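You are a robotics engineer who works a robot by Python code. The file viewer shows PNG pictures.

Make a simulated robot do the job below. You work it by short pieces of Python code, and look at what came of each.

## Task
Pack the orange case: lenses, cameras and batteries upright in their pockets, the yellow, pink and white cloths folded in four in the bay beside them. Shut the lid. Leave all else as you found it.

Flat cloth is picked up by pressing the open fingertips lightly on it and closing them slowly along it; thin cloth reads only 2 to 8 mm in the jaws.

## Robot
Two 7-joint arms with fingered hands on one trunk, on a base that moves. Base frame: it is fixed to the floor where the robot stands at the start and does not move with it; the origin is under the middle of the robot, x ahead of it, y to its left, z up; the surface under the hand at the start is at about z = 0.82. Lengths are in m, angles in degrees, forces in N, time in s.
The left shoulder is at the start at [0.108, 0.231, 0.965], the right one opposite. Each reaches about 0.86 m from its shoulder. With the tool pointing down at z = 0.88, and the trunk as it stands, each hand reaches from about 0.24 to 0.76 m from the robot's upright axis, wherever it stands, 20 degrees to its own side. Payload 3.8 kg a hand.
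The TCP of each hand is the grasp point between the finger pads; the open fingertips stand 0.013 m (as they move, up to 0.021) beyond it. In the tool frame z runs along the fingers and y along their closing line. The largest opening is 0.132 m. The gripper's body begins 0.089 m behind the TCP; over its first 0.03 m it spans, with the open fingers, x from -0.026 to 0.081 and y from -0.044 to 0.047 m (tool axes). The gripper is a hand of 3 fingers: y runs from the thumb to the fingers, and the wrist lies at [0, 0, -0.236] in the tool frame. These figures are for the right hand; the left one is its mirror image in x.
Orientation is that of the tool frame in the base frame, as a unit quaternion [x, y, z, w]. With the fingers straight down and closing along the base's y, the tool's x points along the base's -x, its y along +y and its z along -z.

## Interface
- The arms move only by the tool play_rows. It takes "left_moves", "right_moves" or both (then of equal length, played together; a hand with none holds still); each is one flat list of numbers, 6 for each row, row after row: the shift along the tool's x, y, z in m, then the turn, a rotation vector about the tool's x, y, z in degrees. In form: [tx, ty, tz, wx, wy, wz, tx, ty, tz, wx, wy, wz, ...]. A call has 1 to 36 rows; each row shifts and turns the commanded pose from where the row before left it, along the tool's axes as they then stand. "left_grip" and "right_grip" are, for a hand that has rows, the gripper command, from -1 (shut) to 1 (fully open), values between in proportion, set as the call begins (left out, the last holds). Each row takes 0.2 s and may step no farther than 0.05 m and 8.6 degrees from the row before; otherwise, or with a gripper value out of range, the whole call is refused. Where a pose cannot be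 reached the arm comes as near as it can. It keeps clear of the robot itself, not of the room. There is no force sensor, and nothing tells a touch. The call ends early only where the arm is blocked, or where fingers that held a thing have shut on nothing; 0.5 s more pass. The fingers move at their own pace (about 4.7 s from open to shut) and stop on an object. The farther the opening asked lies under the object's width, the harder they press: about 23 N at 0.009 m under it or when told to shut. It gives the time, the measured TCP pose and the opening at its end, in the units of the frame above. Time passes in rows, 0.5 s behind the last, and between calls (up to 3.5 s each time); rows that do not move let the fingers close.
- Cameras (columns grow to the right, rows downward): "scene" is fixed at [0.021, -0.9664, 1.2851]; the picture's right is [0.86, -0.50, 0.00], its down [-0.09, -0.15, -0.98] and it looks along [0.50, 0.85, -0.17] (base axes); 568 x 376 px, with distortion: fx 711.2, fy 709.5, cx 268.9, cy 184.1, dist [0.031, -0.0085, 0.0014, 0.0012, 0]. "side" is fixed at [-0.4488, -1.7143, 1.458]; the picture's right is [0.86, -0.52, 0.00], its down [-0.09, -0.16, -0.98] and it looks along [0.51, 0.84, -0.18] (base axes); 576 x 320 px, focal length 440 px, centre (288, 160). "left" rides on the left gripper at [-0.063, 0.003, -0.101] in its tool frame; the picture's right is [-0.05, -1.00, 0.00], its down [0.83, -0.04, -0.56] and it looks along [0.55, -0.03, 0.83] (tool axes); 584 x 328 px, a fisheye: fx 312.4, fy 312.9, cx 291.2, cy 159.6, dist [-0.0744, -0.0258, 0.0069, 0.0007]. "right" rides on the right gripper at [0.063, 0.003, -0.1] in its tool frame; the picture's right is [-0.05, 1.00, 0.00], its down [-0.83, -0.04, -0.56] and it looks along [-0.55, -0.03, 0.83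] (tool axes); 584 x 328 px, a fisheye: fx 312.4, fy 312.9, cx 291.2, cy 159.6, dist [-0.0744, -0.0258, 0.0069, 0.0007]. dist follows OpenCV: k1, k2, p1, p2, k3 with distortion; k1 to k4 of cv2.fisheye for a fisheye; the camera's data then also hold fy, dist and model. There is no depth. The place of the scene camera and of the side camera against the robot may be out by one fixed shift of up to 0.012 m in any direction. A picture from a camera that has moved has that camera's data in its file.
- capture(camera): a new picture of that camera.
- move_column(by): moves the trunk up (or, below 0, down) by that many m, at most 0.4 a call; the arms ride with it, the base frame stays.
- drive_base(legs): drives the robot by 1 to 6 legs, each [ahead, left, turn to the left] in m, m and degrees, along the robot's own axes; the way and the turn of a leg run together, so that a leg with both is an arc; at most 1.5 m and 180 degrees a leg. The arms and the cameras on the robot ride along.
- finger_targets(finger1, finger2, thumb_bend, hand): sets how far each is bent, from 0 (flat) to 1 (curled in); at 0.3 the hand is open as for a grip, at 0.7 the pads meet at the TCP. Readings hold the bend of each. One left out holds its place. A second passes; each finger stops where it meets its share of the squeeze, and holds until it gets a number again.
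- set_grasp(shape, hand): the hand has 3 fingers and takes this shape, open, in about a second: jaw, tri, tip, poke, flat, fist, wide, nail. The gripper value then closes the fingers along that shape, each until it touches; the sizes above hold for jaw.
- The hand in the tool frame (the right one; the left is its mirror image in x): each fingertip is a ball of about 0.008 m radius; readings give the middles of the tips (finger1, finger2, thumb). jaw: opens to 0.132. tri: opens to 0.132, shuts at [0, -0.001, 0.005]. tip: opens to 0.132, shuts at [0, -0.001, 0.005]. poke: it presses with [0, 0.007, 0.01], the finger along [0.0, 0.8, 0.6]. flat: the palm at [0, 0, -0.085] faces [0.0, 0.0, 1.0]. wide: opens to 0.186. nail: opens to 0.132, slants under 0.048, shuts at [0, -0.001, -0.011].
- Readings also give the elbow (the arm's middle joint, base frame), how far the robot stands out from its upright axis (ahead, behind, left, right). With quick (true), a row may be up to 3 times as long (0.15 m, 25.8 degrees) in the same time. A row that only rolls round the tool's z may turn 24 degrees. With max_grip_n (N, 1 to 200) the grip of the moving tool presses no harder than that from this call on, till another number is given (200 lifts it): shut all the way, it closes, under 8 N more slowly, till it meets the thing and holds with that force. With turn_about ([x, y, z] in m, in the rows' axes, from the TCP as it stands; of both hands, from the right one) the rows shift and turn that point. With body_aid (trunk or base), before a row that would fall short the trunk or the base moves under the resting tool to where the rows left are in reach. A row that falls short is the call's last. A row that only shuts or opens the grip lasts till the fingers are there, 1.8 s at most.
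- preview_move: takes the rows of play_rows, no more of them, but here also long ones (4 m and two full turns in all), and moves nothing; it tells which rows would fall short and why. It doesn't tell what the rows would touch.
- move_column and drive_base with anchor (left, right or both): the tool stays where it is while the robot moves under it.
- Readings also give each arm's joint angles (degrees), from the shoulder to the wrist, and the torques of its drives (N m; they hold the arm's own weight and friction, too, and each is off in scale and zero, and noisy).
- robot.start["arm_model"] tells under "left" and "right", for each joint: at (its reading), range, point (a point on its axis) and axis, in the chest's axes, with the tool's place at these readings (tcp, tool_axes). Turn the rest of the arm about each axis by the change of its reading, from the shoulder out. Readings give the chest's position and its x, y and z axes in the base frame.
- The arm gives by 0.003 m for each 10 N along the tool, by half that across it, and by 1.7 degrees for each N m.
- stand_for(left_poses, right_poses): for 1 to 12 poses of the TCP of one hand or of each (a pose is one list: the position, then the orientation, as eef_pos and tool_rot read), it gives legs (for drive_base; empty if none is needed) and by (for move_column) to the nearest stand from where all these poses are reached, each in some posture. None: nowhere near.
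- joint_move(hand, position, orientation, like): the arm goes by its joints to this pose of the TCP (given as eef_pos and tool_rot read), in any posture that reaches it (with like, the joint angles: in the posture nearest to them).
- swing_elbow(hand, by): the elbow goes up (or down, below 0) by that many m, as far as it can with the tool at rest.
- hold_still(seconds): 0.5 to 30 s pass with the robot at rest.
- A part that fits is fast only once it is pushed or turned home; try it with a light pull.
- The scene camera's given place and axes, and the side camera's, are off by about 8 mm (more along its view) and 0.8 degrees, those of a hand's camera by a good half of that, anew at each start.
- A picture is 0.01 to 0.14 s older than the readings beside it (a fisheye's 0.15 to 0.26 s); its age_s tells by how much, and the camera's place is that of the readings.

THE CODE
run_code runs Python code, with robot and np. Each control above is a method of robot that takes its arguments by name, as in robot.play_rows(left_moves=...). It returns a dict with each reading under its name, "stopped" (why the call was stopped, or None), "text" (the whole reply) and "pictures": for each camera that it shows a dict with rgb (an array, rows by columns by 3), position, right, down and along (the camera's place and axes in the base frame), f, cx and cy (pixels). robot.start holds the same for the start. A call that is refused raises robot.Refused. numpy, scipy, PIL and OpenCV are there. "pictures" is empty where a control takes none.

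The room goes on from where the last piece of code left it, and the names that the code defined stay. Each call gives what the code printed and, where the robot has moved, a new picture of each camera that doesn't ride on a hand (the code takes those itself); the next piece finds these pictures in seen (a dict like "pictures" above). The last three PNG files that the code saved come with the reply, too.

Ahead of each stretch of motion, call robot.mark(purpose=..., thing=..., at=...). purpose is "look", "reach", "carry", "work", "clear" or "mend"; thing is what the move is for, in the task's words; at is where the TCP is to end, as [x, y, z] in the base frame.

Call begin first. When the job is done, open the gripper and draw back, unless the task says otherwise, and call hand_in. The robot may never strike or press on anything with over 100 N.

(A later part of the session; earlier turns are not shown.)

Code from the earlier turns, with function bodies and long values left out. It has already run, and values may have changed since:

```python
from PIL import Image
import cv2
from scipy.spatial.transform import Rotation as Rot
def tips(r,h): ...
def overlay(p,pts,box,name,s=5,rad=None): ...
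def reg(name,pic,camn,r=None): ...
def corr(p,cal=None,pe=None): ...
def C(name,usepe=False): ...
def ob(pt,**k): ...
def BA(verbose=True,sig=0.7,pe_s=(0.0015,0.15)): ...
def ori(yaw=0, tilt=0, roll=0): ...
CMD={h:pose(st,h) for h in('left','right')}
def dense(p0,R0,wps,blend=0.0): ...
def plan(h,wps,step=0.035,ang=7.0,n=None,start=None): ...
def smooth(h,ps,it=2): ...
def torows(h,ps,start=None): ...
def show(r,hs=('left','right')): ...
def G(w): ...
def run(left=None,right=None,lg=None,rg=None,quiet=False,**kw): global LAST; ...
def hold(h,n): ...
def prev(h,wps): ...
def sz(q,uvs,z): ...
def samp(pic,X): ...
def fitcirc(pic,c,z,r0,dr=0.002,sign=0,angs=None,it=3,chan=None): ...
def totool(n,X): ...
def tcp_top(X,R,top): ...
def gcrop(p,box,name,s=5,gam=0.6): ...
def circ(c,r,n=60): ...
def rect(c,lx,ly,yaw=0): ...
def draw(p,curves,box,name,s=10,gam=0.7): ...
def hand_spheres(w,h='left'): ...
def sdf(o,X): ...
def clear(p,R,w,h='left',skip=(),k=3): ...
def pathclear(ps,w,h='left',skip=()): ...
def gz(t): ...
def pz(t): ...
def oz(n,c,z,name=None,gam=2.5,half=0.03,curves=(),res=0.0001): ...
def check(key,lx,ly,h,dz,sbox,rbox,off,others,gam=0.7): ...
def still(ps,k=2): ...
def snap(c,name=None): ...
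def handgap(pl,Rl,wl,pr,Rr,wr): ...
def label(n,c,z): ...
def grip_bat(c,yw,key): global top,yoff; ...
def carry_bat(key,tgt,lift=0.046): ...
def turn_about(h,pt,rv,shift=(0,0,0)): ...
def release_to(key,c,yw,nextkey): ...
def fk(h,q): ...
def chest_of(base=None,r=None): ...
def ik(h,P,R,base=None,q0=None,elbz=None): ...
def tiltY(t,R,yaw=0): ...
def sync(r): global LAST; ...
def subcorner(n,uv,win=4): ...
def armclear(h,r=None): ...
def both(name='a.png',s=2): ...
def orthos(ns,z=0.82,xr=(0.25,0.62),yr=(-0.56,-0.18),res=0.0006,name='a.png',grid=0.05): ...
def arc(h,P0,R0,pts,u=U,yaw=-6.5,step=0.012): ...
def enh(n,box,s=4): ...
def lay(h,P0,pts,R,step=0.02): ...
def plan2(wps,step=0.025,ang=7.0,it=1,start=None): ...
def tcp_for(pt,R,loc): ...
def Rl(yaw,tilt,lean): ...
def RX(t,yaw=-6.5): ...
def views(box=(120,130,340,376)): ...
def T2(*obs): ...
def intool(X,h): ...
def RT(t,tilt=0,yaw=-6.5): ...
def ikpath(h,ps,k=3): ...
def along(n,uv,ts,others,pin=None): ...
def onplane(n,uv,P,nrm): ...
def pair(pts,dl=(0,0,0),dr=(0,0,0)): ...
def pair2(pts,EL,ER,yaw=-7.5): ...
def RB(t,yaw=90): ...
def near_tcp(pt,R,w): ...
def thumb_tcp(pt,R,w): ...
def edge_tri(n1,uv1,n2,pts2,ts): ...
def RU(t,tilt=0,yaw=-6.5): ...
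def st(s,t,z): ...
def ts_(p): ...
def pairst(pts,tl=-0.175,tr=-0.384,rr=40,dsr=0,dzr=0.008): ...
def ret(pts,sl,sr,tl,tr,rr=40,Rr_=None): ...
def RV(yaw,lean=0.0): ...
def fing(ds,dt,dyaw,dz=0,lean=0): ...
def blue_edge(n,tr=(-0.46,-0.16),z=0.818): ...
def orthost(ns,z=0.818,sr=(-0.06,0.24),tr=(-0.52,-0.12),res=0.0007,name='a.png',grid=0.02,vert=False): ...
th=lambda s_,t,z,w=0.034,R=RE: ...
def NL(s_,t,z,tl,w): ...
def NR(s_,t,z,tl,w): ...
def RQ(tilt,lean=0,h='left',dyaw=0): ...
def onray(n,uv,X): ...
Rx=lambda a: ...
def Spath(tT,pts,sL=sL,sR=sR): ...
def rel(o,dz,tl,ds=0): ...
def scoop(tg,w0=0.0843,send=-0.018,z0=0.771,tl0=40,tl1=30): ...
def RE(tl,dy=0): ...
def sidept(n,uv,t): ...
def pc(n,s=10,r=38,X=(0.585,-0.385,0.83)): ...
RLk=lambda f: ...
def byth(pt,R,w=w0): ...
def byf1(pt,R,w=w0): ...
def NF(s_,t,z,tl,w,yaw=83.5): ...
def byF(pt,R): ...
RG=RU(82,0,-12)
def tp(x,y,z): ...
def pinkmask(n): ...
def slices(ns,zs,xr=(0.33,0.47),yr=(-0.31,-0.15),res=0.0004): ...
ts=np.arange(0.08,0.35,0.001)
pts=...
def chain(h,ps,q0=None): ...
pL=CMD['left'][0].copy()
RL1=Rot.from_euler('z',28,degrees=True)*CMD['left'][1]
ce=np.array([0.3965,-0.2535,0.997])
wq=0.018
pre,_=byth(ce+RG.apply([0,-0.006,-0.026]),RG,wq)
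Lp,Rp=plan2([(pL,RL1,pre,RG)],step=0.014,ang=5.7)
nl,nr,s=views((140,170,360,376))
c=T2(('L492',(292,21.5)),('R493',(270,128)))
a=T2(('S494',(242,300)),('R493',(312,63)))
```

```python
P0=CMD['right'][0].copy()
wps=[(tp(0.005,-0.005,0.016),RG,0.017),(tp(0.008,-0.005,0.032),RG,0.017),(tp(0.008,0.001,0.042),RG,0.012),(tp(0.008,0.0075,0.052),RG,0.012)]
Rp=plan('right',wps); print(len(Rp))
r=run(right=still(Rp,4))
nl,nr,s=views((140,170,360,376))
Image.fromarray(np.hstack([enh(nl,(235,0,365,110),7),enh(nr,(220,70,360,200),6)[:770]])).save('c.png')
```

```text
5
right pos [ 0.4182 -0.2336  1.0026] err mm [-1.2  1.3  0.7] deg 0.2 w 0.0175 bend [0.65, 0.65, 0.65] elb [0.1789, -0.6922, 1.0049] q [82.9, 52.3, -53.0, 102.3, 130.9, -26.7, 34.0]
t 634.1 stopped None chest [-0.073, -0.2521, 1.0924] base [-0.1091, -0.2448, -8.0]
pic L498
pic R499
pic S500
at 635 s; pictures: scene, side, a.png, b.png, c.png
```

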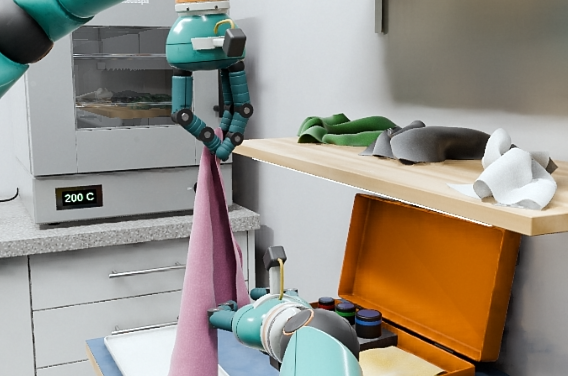

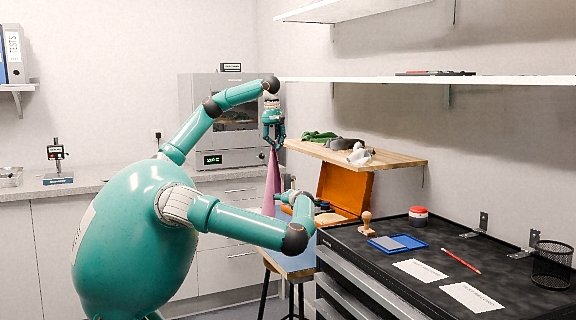

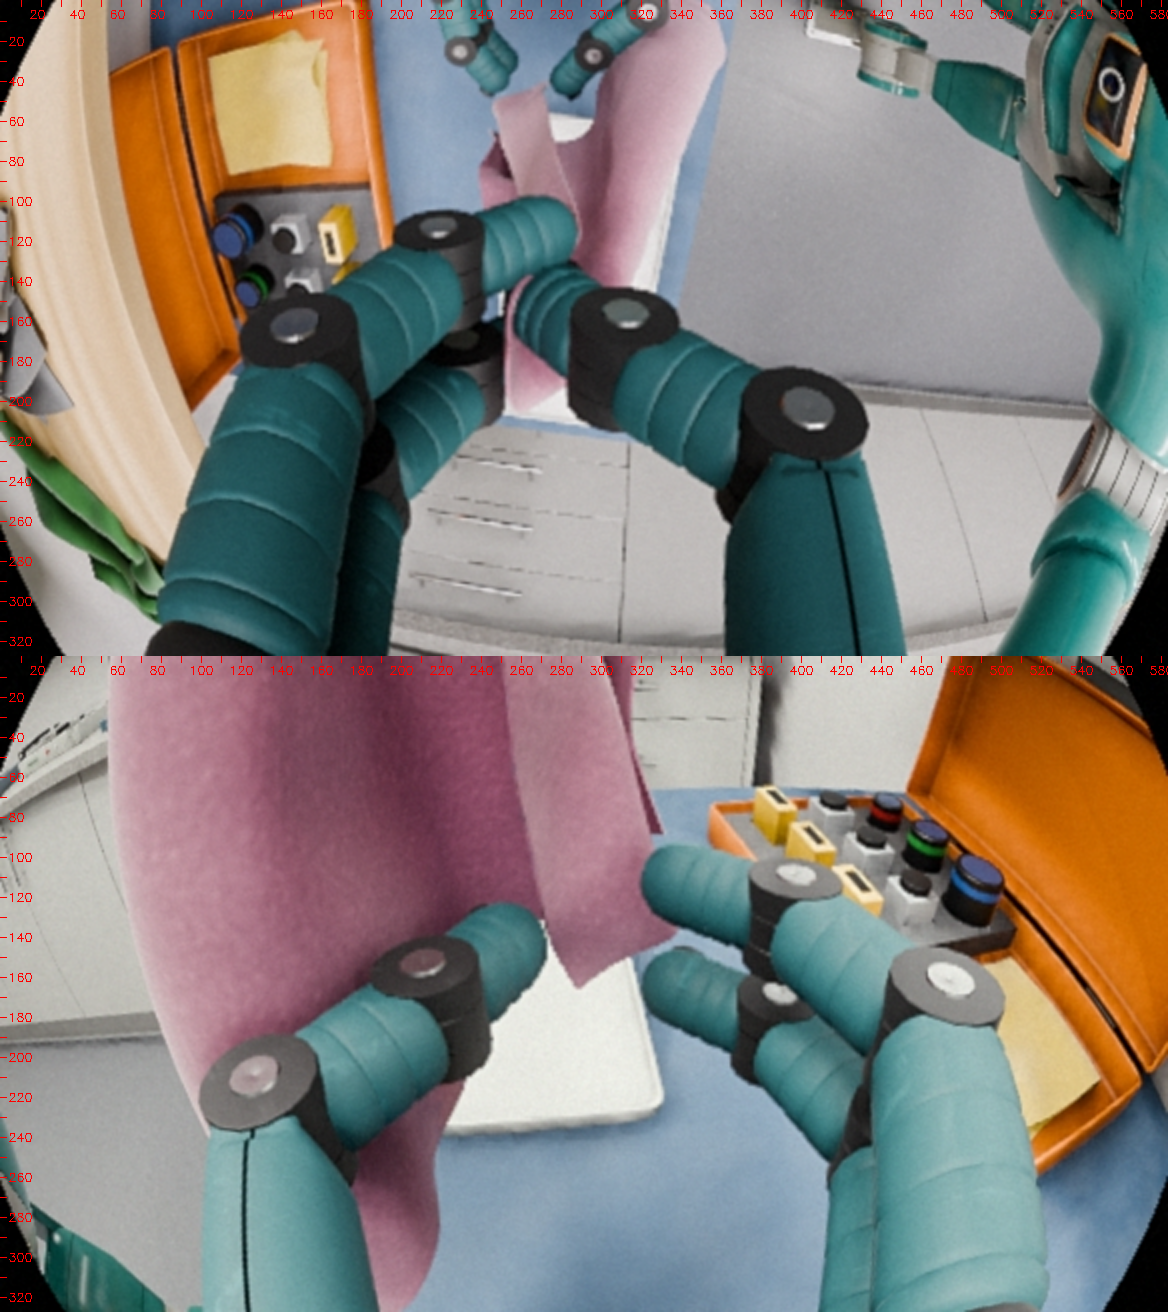

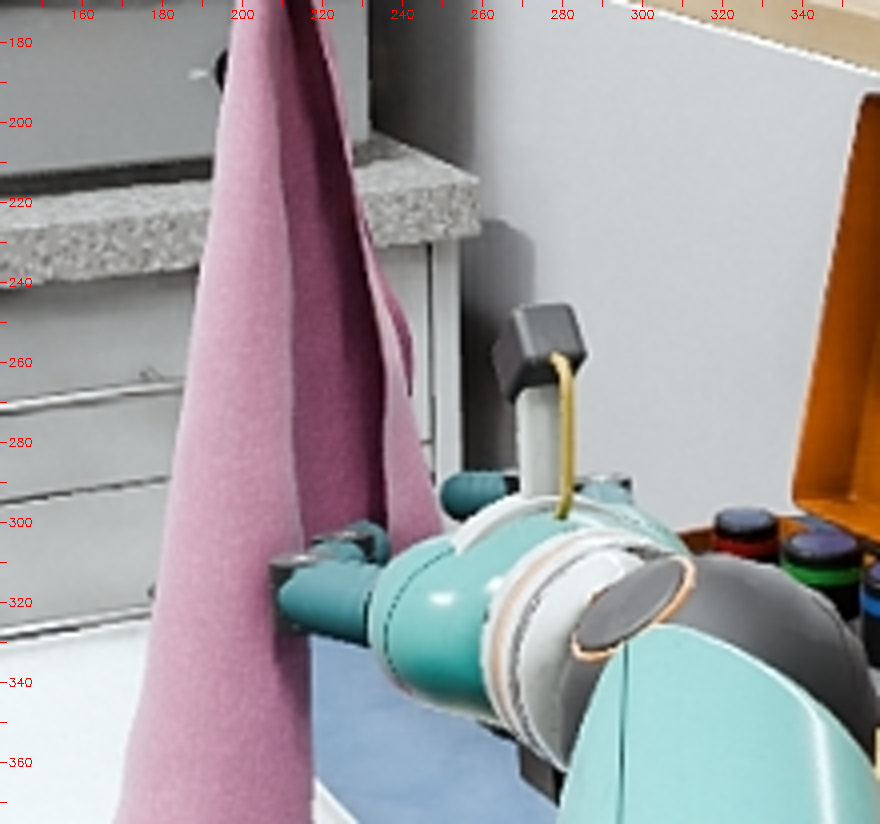

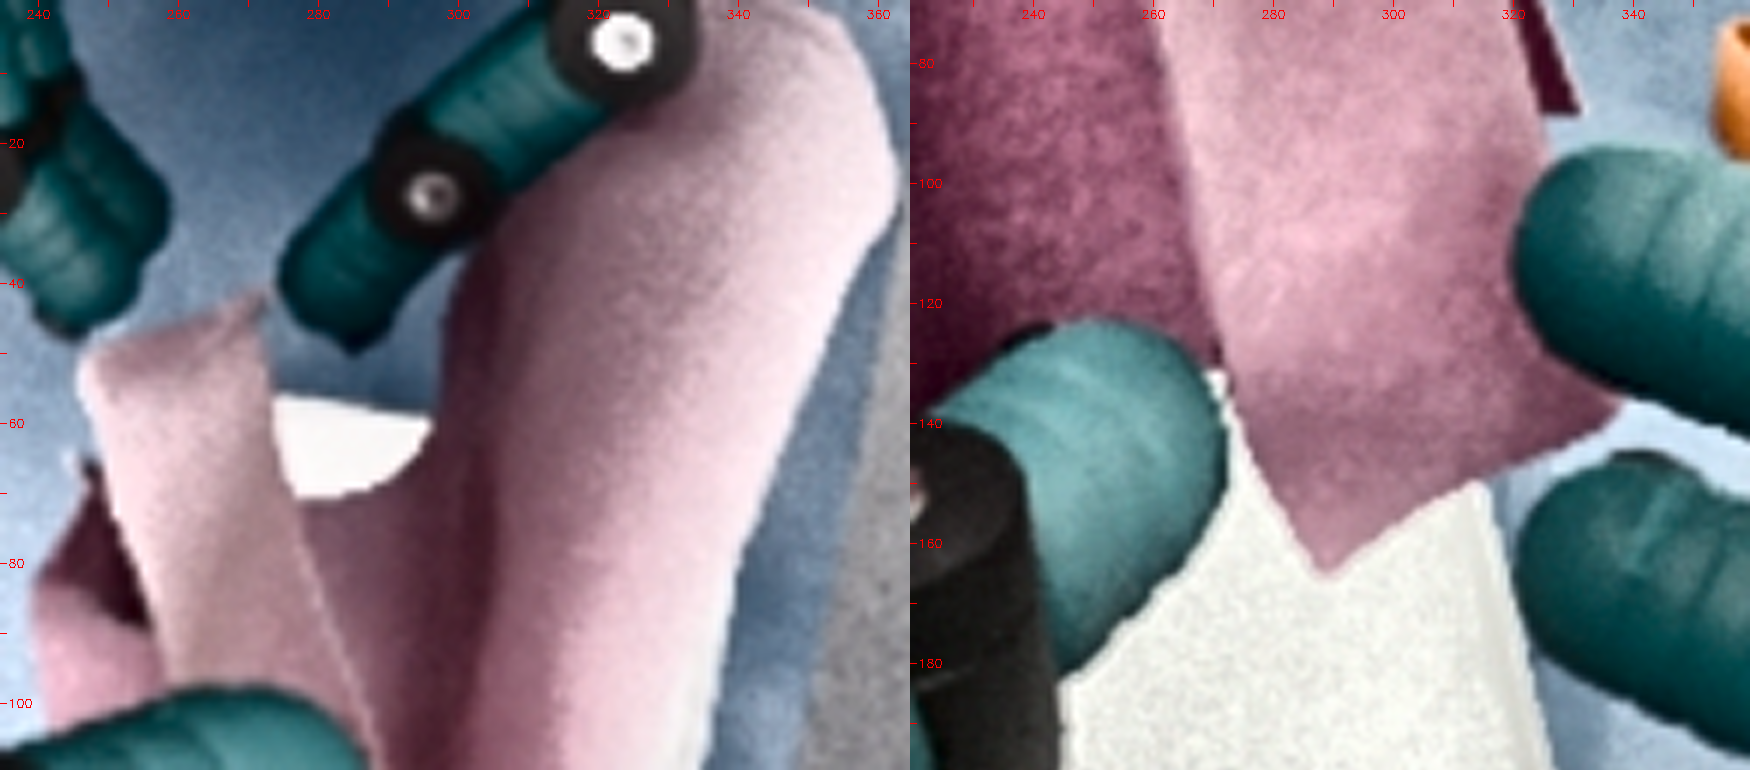

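```python
Rp=plan('right',[(tp(0.008,0.002,0.052),RG,0.003)])
robot.mark(purpose='mend',thing='pink cloth corner',at=list(map(float,Rp[-1][0])))
r=run(right=still(Rp,5),rg=G(0.036))
nl,nr,s=views((140,170,360,376))
Image.fromarray(np.hstack([enh(nl,(225,0,355,110),7),enh(nr,(200,70,370,200),6)[:770]])).save('c.png')
```

```text
right pos [ 0.4127 -0.2329  1.0023] err mm [-1.3  0.9  0.4] deg 0.2 w 0.0352 bend [0.59, 0.59, 0.59] elb [0.1781, -0.694, 1.0059] q [82.8, 52.9, -53.4, 103.7, 130.4, -25.8, 34.8]
t 636.4 stopped None chest [-0.073, -0.2522, 1.0924] base [-0.1091, -0.2449, -8.0]
pic L501
pic R502
pic S503
at 637 s; pictures: scene, side, a.png, b.png, c.png
```

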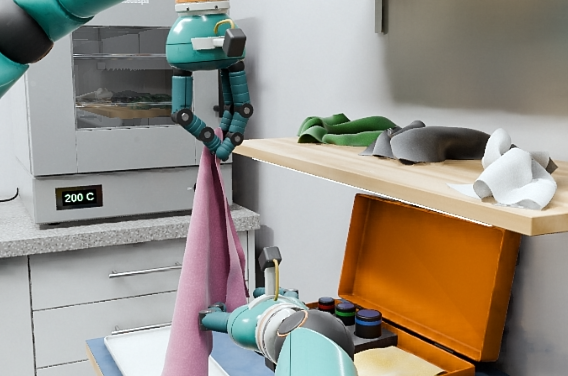

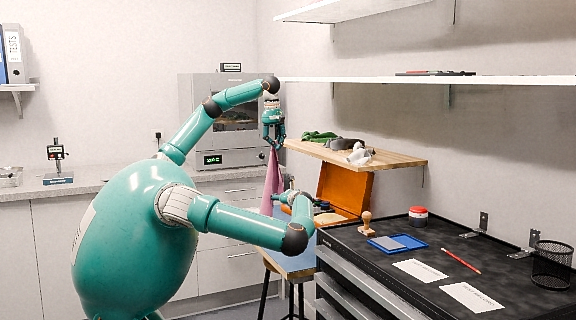

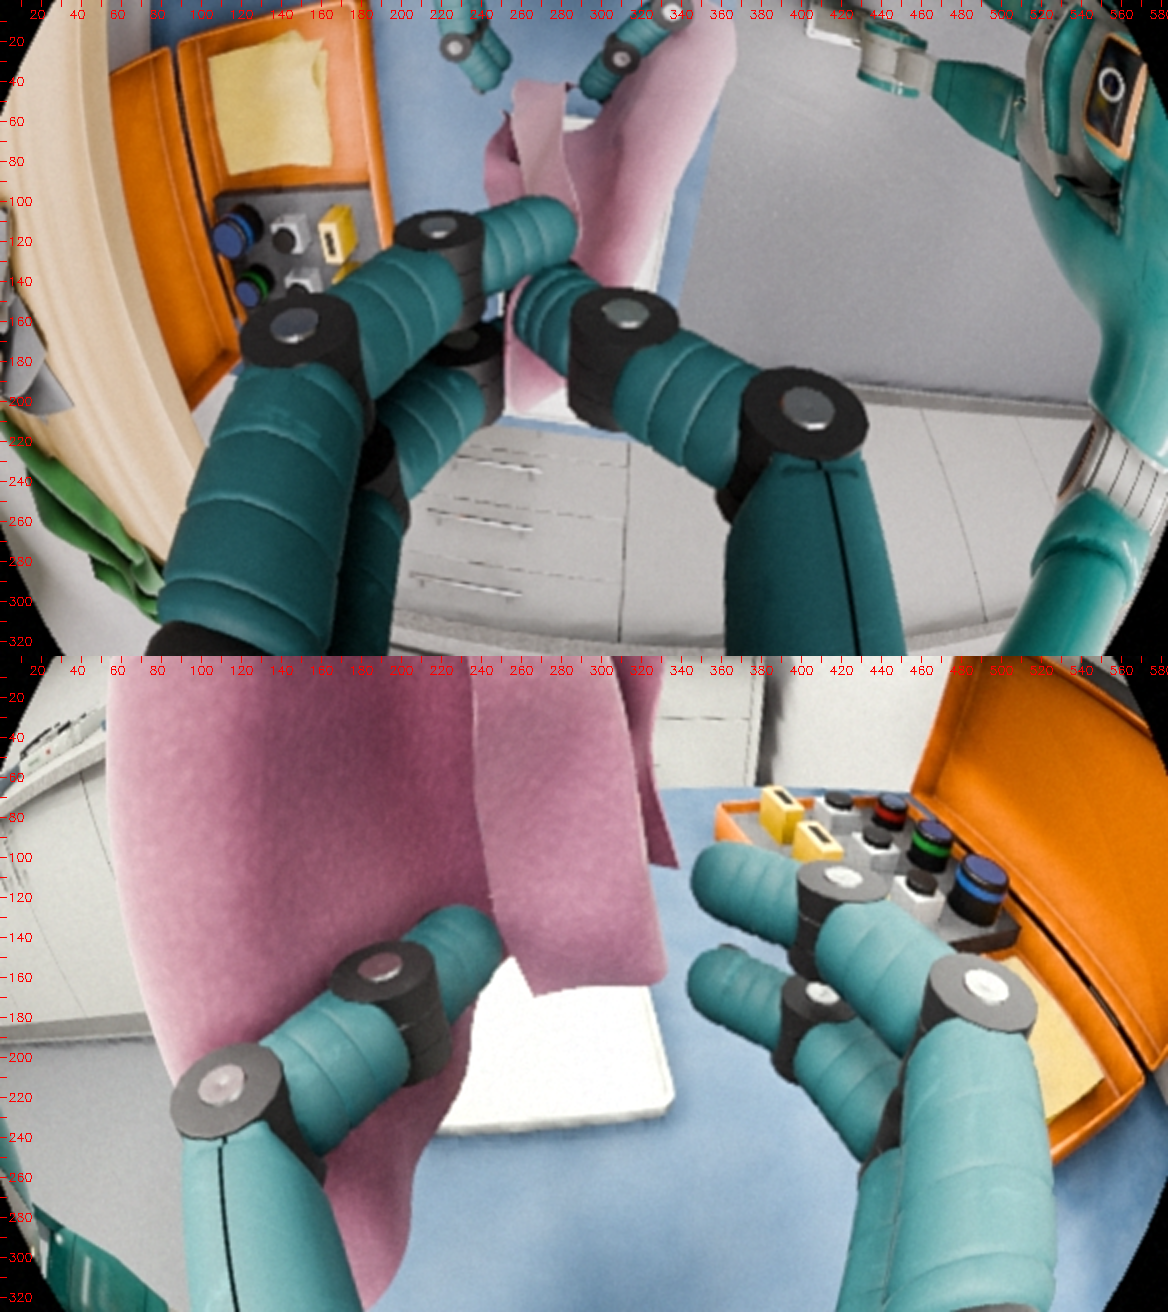

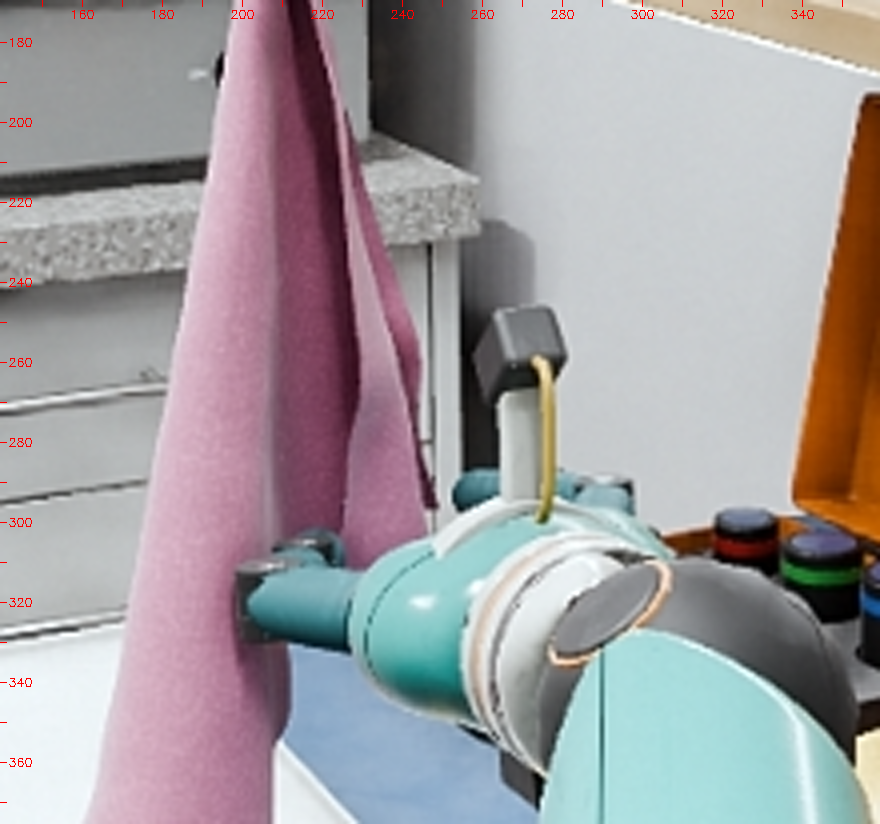

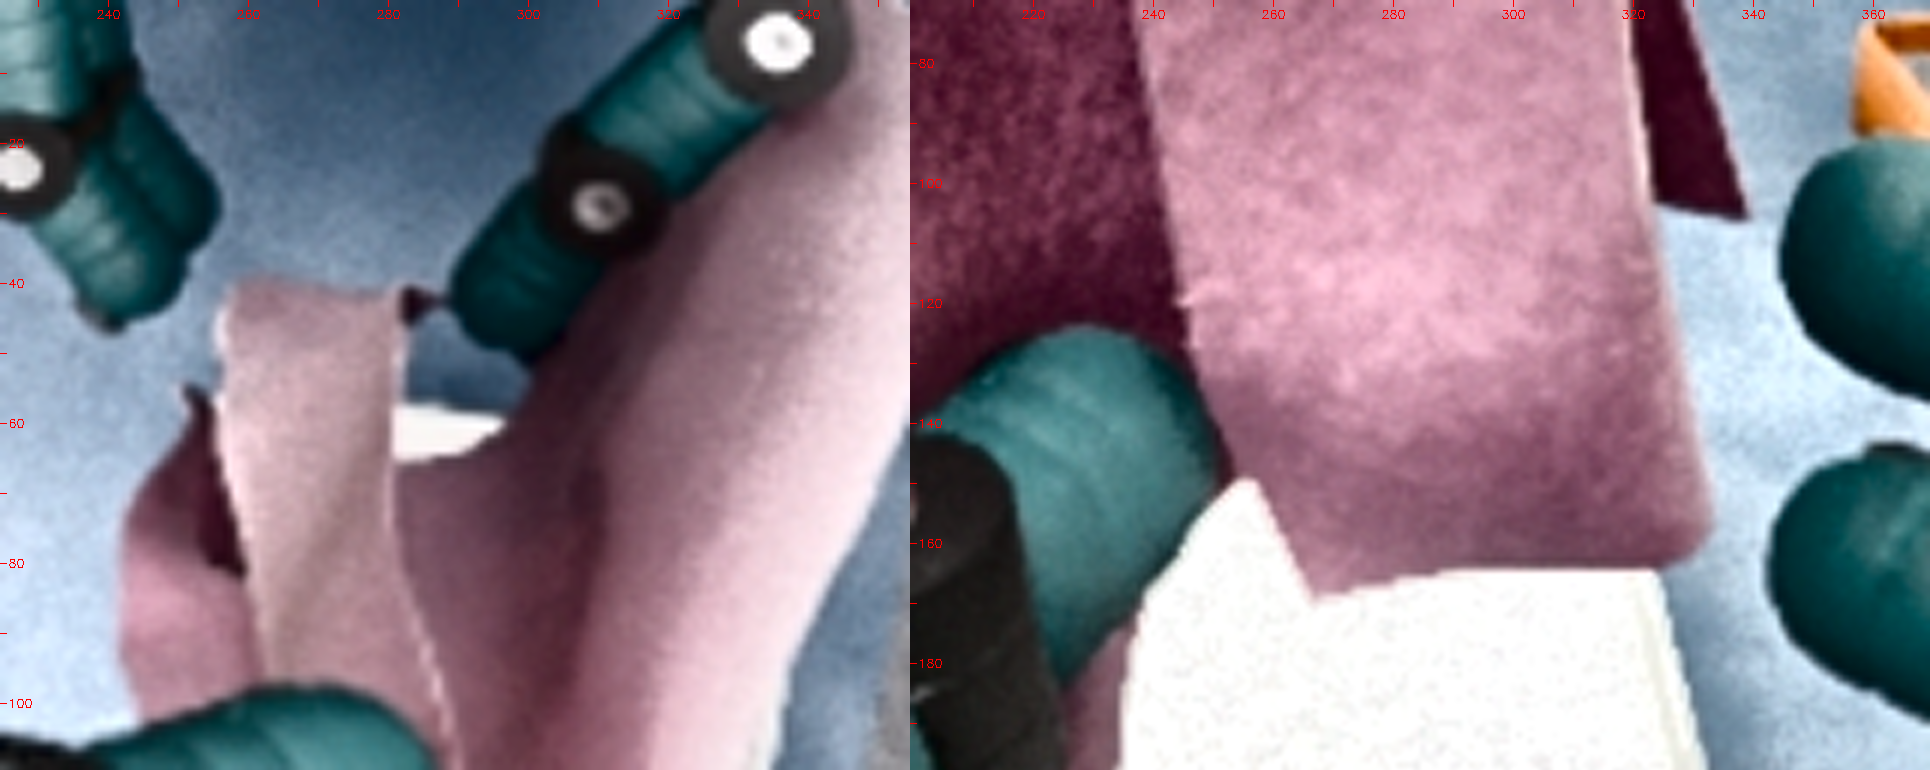

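```python
Rp=plan('right',[(tp(0.008,-0.003,0.052),RG,0.003)])
r=run(right=still(Rp,6),rg=G(0.06))
nl,nr,s=views((140,170,360,376))
Image.fromarray(np.hstack([enh(nl,(225,0,355,110),7),enh(nr,(170,70,370,200),5).repeat(1,0)[:650] if False else cv2.resize(enh(nr,(170,70,370,200),6),(1100,770))])).save('c.png')
```

```text
right pos [ 0.4079 -0.2319  1.0024] err mm [-1.2  0.9  0.5] deg 0.2 w 0.0595 bend [0.52, 0.52, 0.52] elb [0.177, -0.6961, 1.0071] q [82.9, 53.4, -53.9, 104.9, 129.9, -24.9, 35.6]
t 638.3 stopped None chest [-0.073, -0.2522, 1.0924] base [-0.1091, -0.2449, -8.0]
pic L504
pic R505
pic S506
at 639 s; pictures: scene, side, a.png, b.png
```

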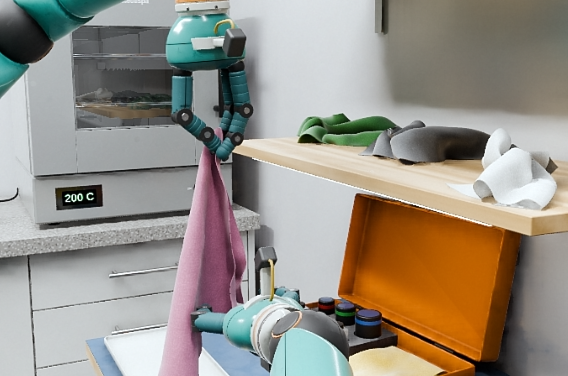

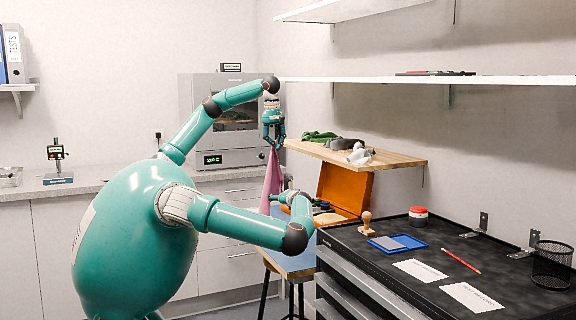

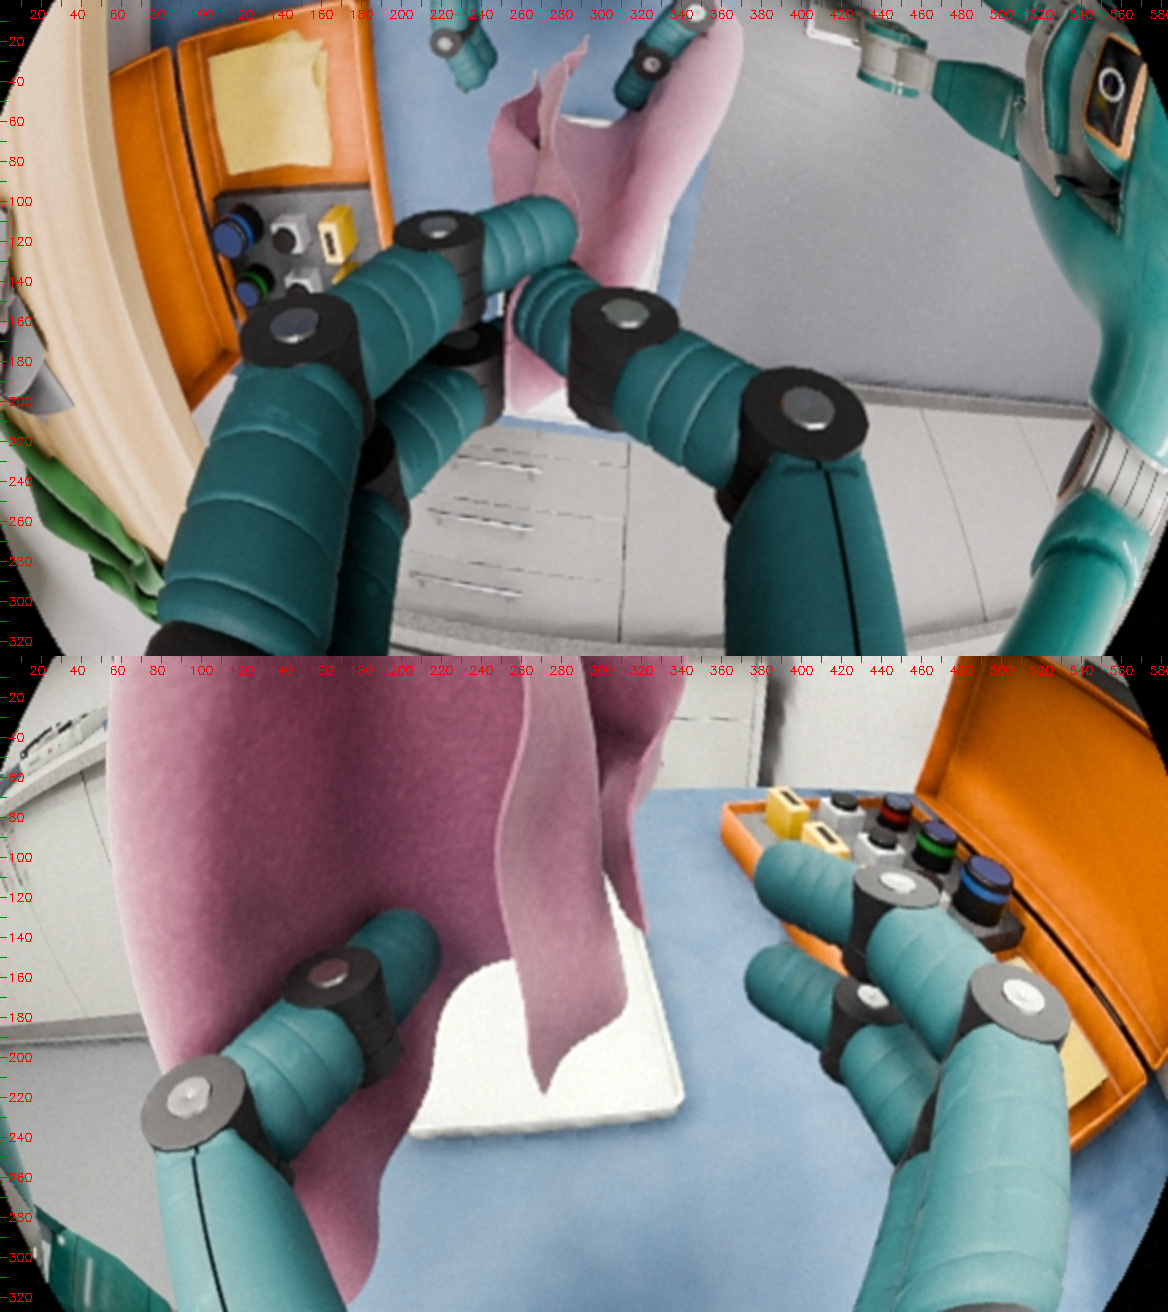

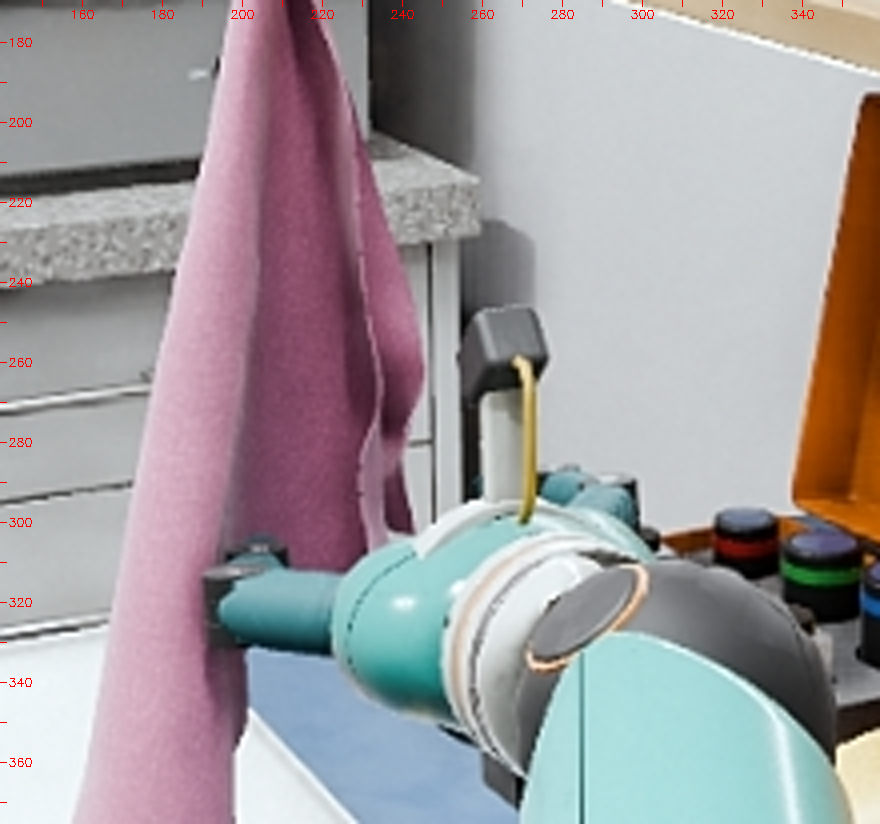

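```python
Image.fromarray(np.hstack([enh('L504',(225,0,355,110),7),cv2.resize(enh('R505',(200,60,400,230),5),(906,770))])).save('c.png')
c=T2(('L504',(293,17)),('R505',(271,219))); print('C2 tip',intool(c,'right'))
for uv in [(249,100),(255,150),(263,190),(271,219)]:
    X=edge_tri('R505',uv,'L504',[(282,70),(281,45),(286,28),(293,17)],np.arange(0.06,0.2,0.001)); print('   ',intool(X,'right'))
for uv in [(323,138),(316,85)]:
    X=edge_tri('R505',uv,'L504',[(250,55),(262,46),(267,34),(269,40)],np.arange(0.06,0.2,0.001)); print(' A  ',intool(X,'right'))
a=T2(('S506',(243,303)),('R505',(323,138))); print('A tip',intool(a,'right'))
X=T2(('L504',(272,42)),('R505',(313,178))); print('ridge',intool(X,'right'))
```

```text
[ 0.3973 -0.2468  0.9841] [0.003, 0.003]
C2 tip [-0.0204 -0.0073 -0.0141]
(249, 100) [ 0.3931 -0.2557  1.04  ] px 3.3 [296.  17.]
    [ 0.0336 -0.0094 -0.0313]
(255, 150) [ 0.3927 -0.2531  1.0228] px 5.1 [298.  17.]
    [ 0.0169 -0.0104 -0.0265]
(263, 190) [ 0.3932 -0.2497  1.0031] px 5.9 [299.  17.]
    [-0.0021 -0.0107 -0.0204]
(271, 219) [ 0.3943 -0.2467  0.9835] px 6.0 [299.  17.]
    [-0.0211 -0.0102 -0.0145]
(323, 138) [ 0.4206 -0.225   0.9995] px 2.4 [271.  41.]
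 A   [-0.0016  0.0109  0.0097]
(316, 85) [ 0.4159 -0.2316  1.0276] px 2.9 [272.  41.]
 A   [ 0.0252  0.0078 -0.0016]
[ 0.4208 -0.2284  1.0011] [0.0014, 0.0014]
A tip [-0.0005  0.0119  0.0063]
[ 0.422  -0.2151  0.9675] [0.0029, 0.0029]
ridge [-0.0319  0.0102  0.024 ]
at 639 s; pictures: c.png
```

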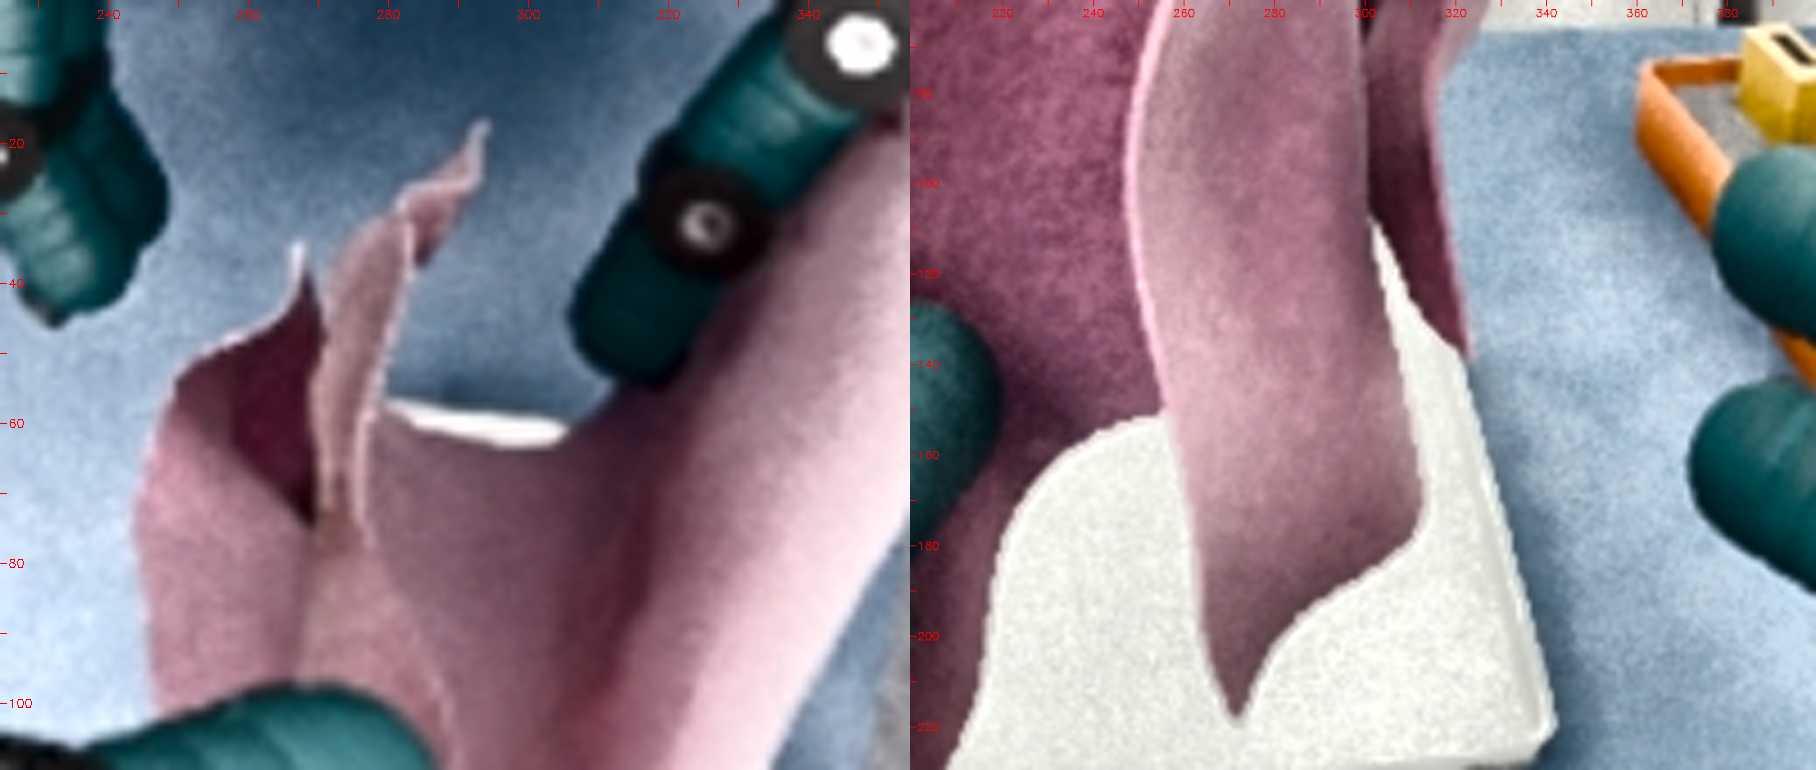

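```python
Rp=plan('right',[(tp(0.004,-0.001,0.0465),RG,0.003)])
robot.mark(purpose='reach',thing='pink cloth corner',at=list(map(float,Rp[-1][0])))
r=run(right=still(Rp,6),rg=G(0.02))
nl,nr,s=views((140,170,360,376))
Image.fromarray(np.hstack([enh(nl,(225,0,355,110),7),cv2.resize(enh(nr,(200,60,400,230),5),(906,770))])).save('c.png')
```

```text
right pos [ 0.4083 -0.238   0.9994] err mm [-1.5  1.1  0.7] deg 0.2 w 0.02 bend [0.64, 0.64, 0.64] elb [0.173, -0.7003, 1.007] q [82.3, 54.1, -53.8, 104.7, 132.0, -25.3, 33.3]
t 640.4 stopped None chest [-0.073, -0.2522, 1.0924] base [-0.1091, -0.2449, -8.0]
pic L507
pic R508
pic S509
at 640 s; pictures: scene, side, a.png, b.png, c.png
```

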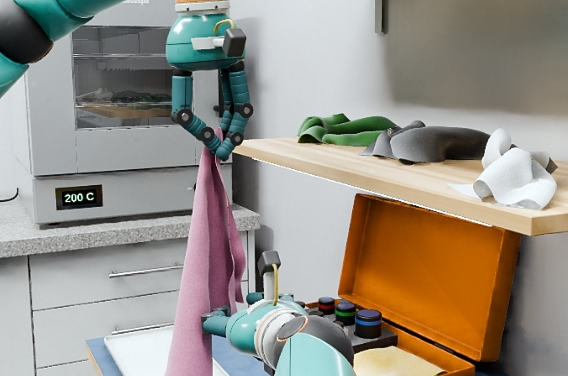

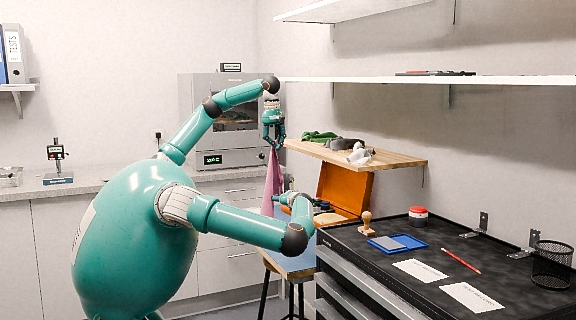

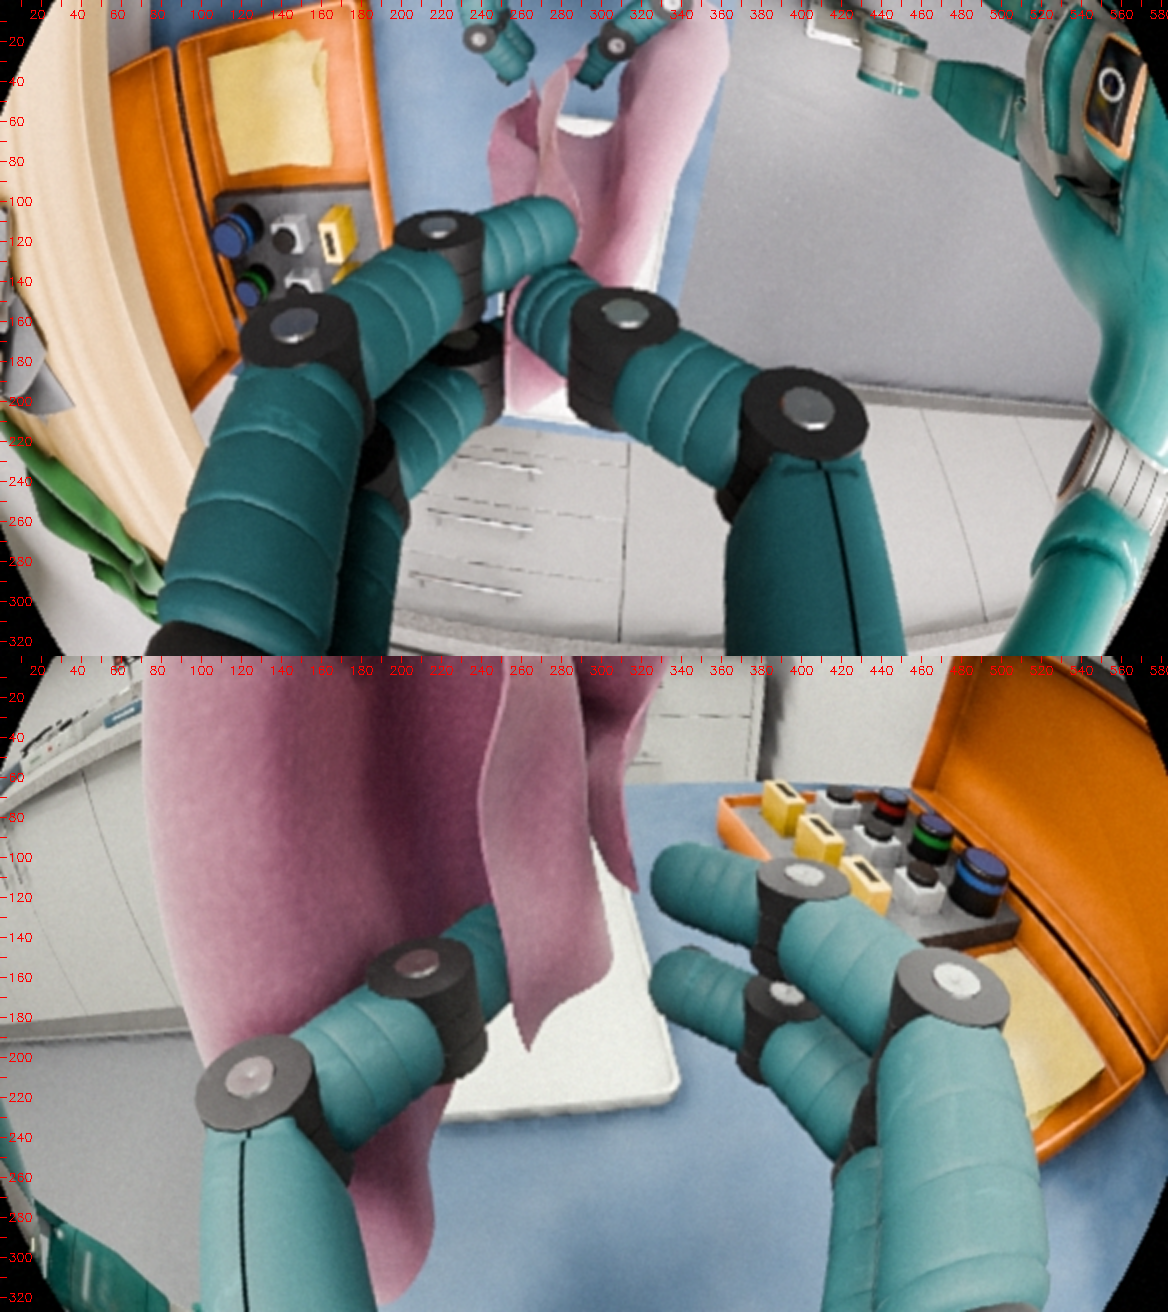

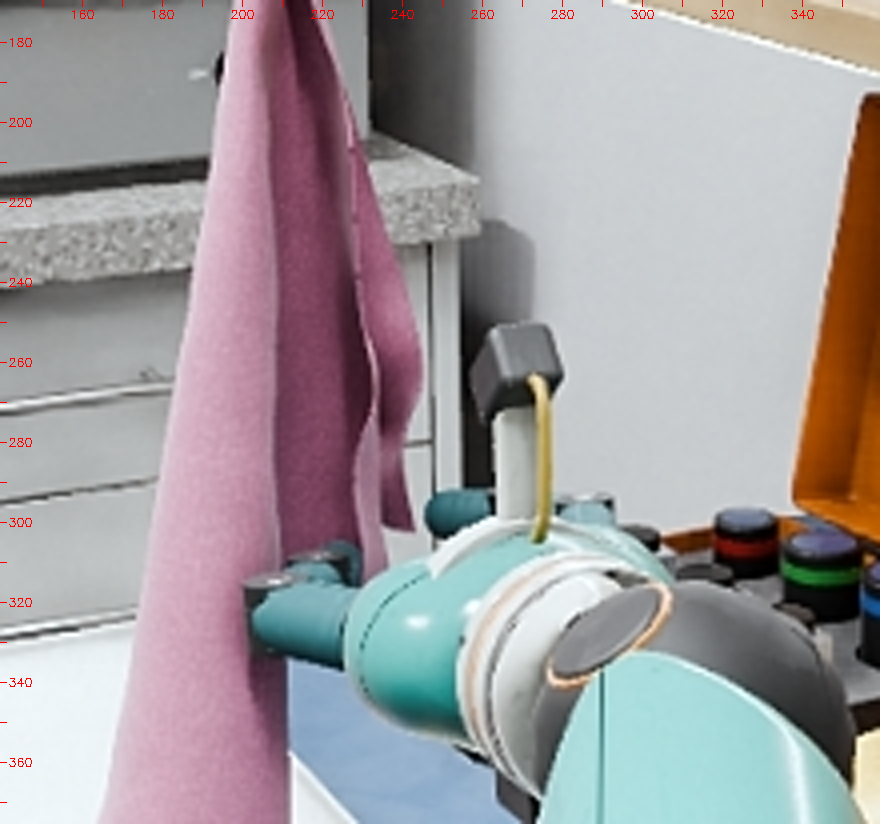

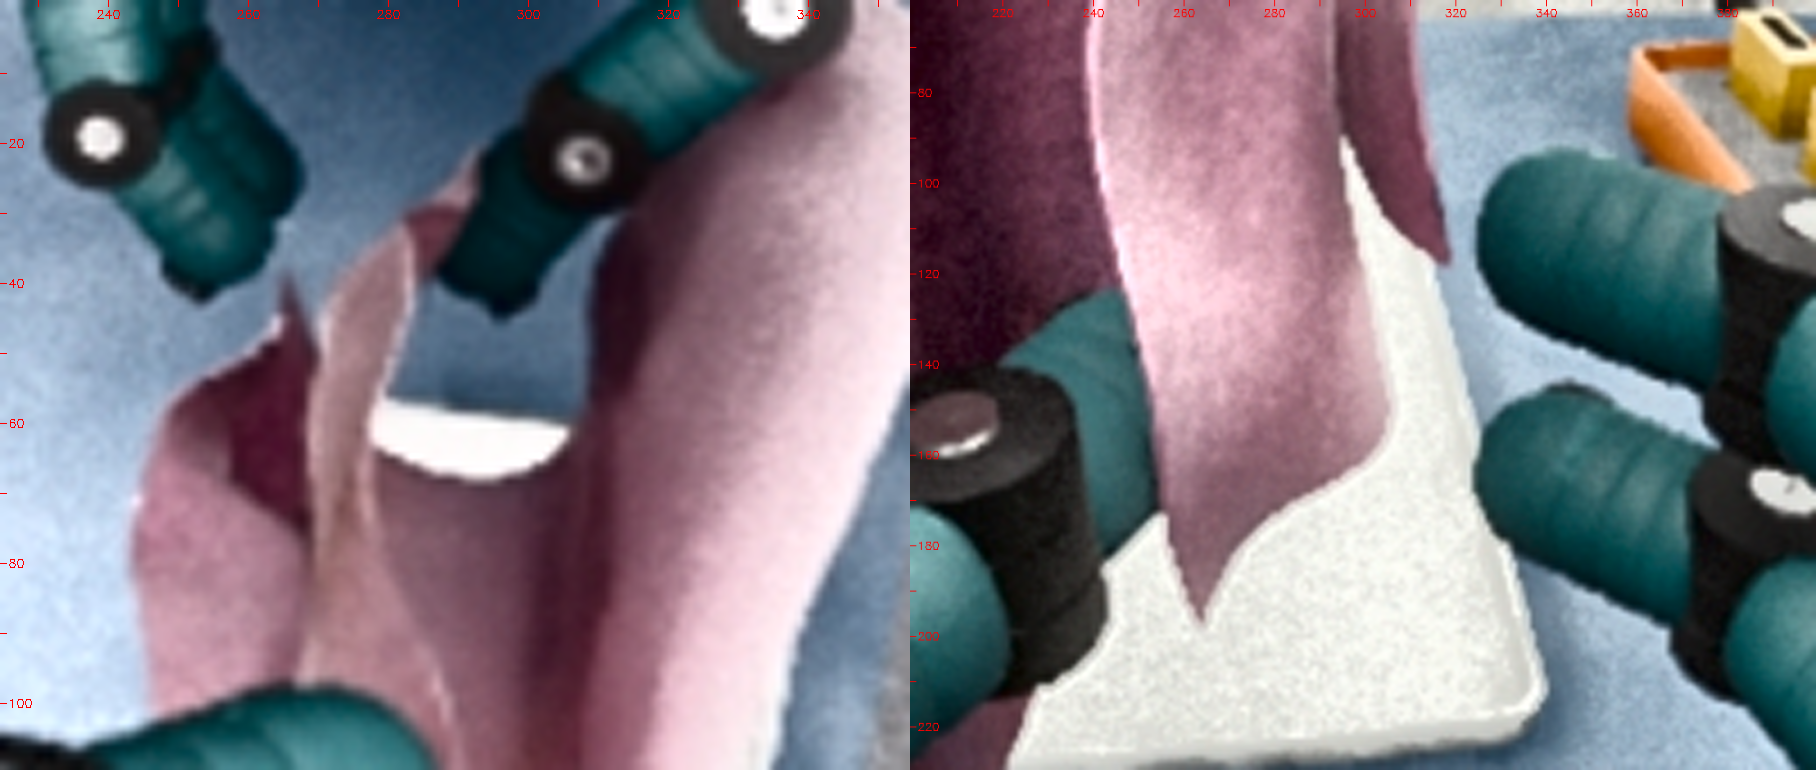

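```python
Rp=plan('right',[(tp(0.004,0.001,0.0465),RG,0.001)])
r=run(right=still(Rp,4),rg=-1)
nl,nr,s=views((140,170,360,376))
Image.fromarray(np.hstack([enh(nl,(225,0,355,110),7),cv2.resize(enh(nr,(200,60,400,230),5),(906,770))])).save('c.png')
print(r['right_fingertips'])
```

```text
right pos [ 0.4104 -0.2383  0.9992] err mm [-1.4  1.2  0.5] deg 0.2 w 0.0 bend [0.72, 0.73, 0.7] elb [0.1741, -0.6991, 1.0071] q [82.4, 53.9, -53.8, 104.2, 132.0, -25.6, 33.2]
t 642.1 stopped None chest [-0.073, -0.2522, 1.0924] base [-0.1091, -0.2449, -8.0]
pic L510
pic R511
pic S512
[[0.0124, 0.0031, 0.0051], [-0.0123, 0.002, 0.0045], [-0.0002, -0.0056, 0.0032]]
at 643 s; pictures: scene, side, a.png, b.png, c.png
```

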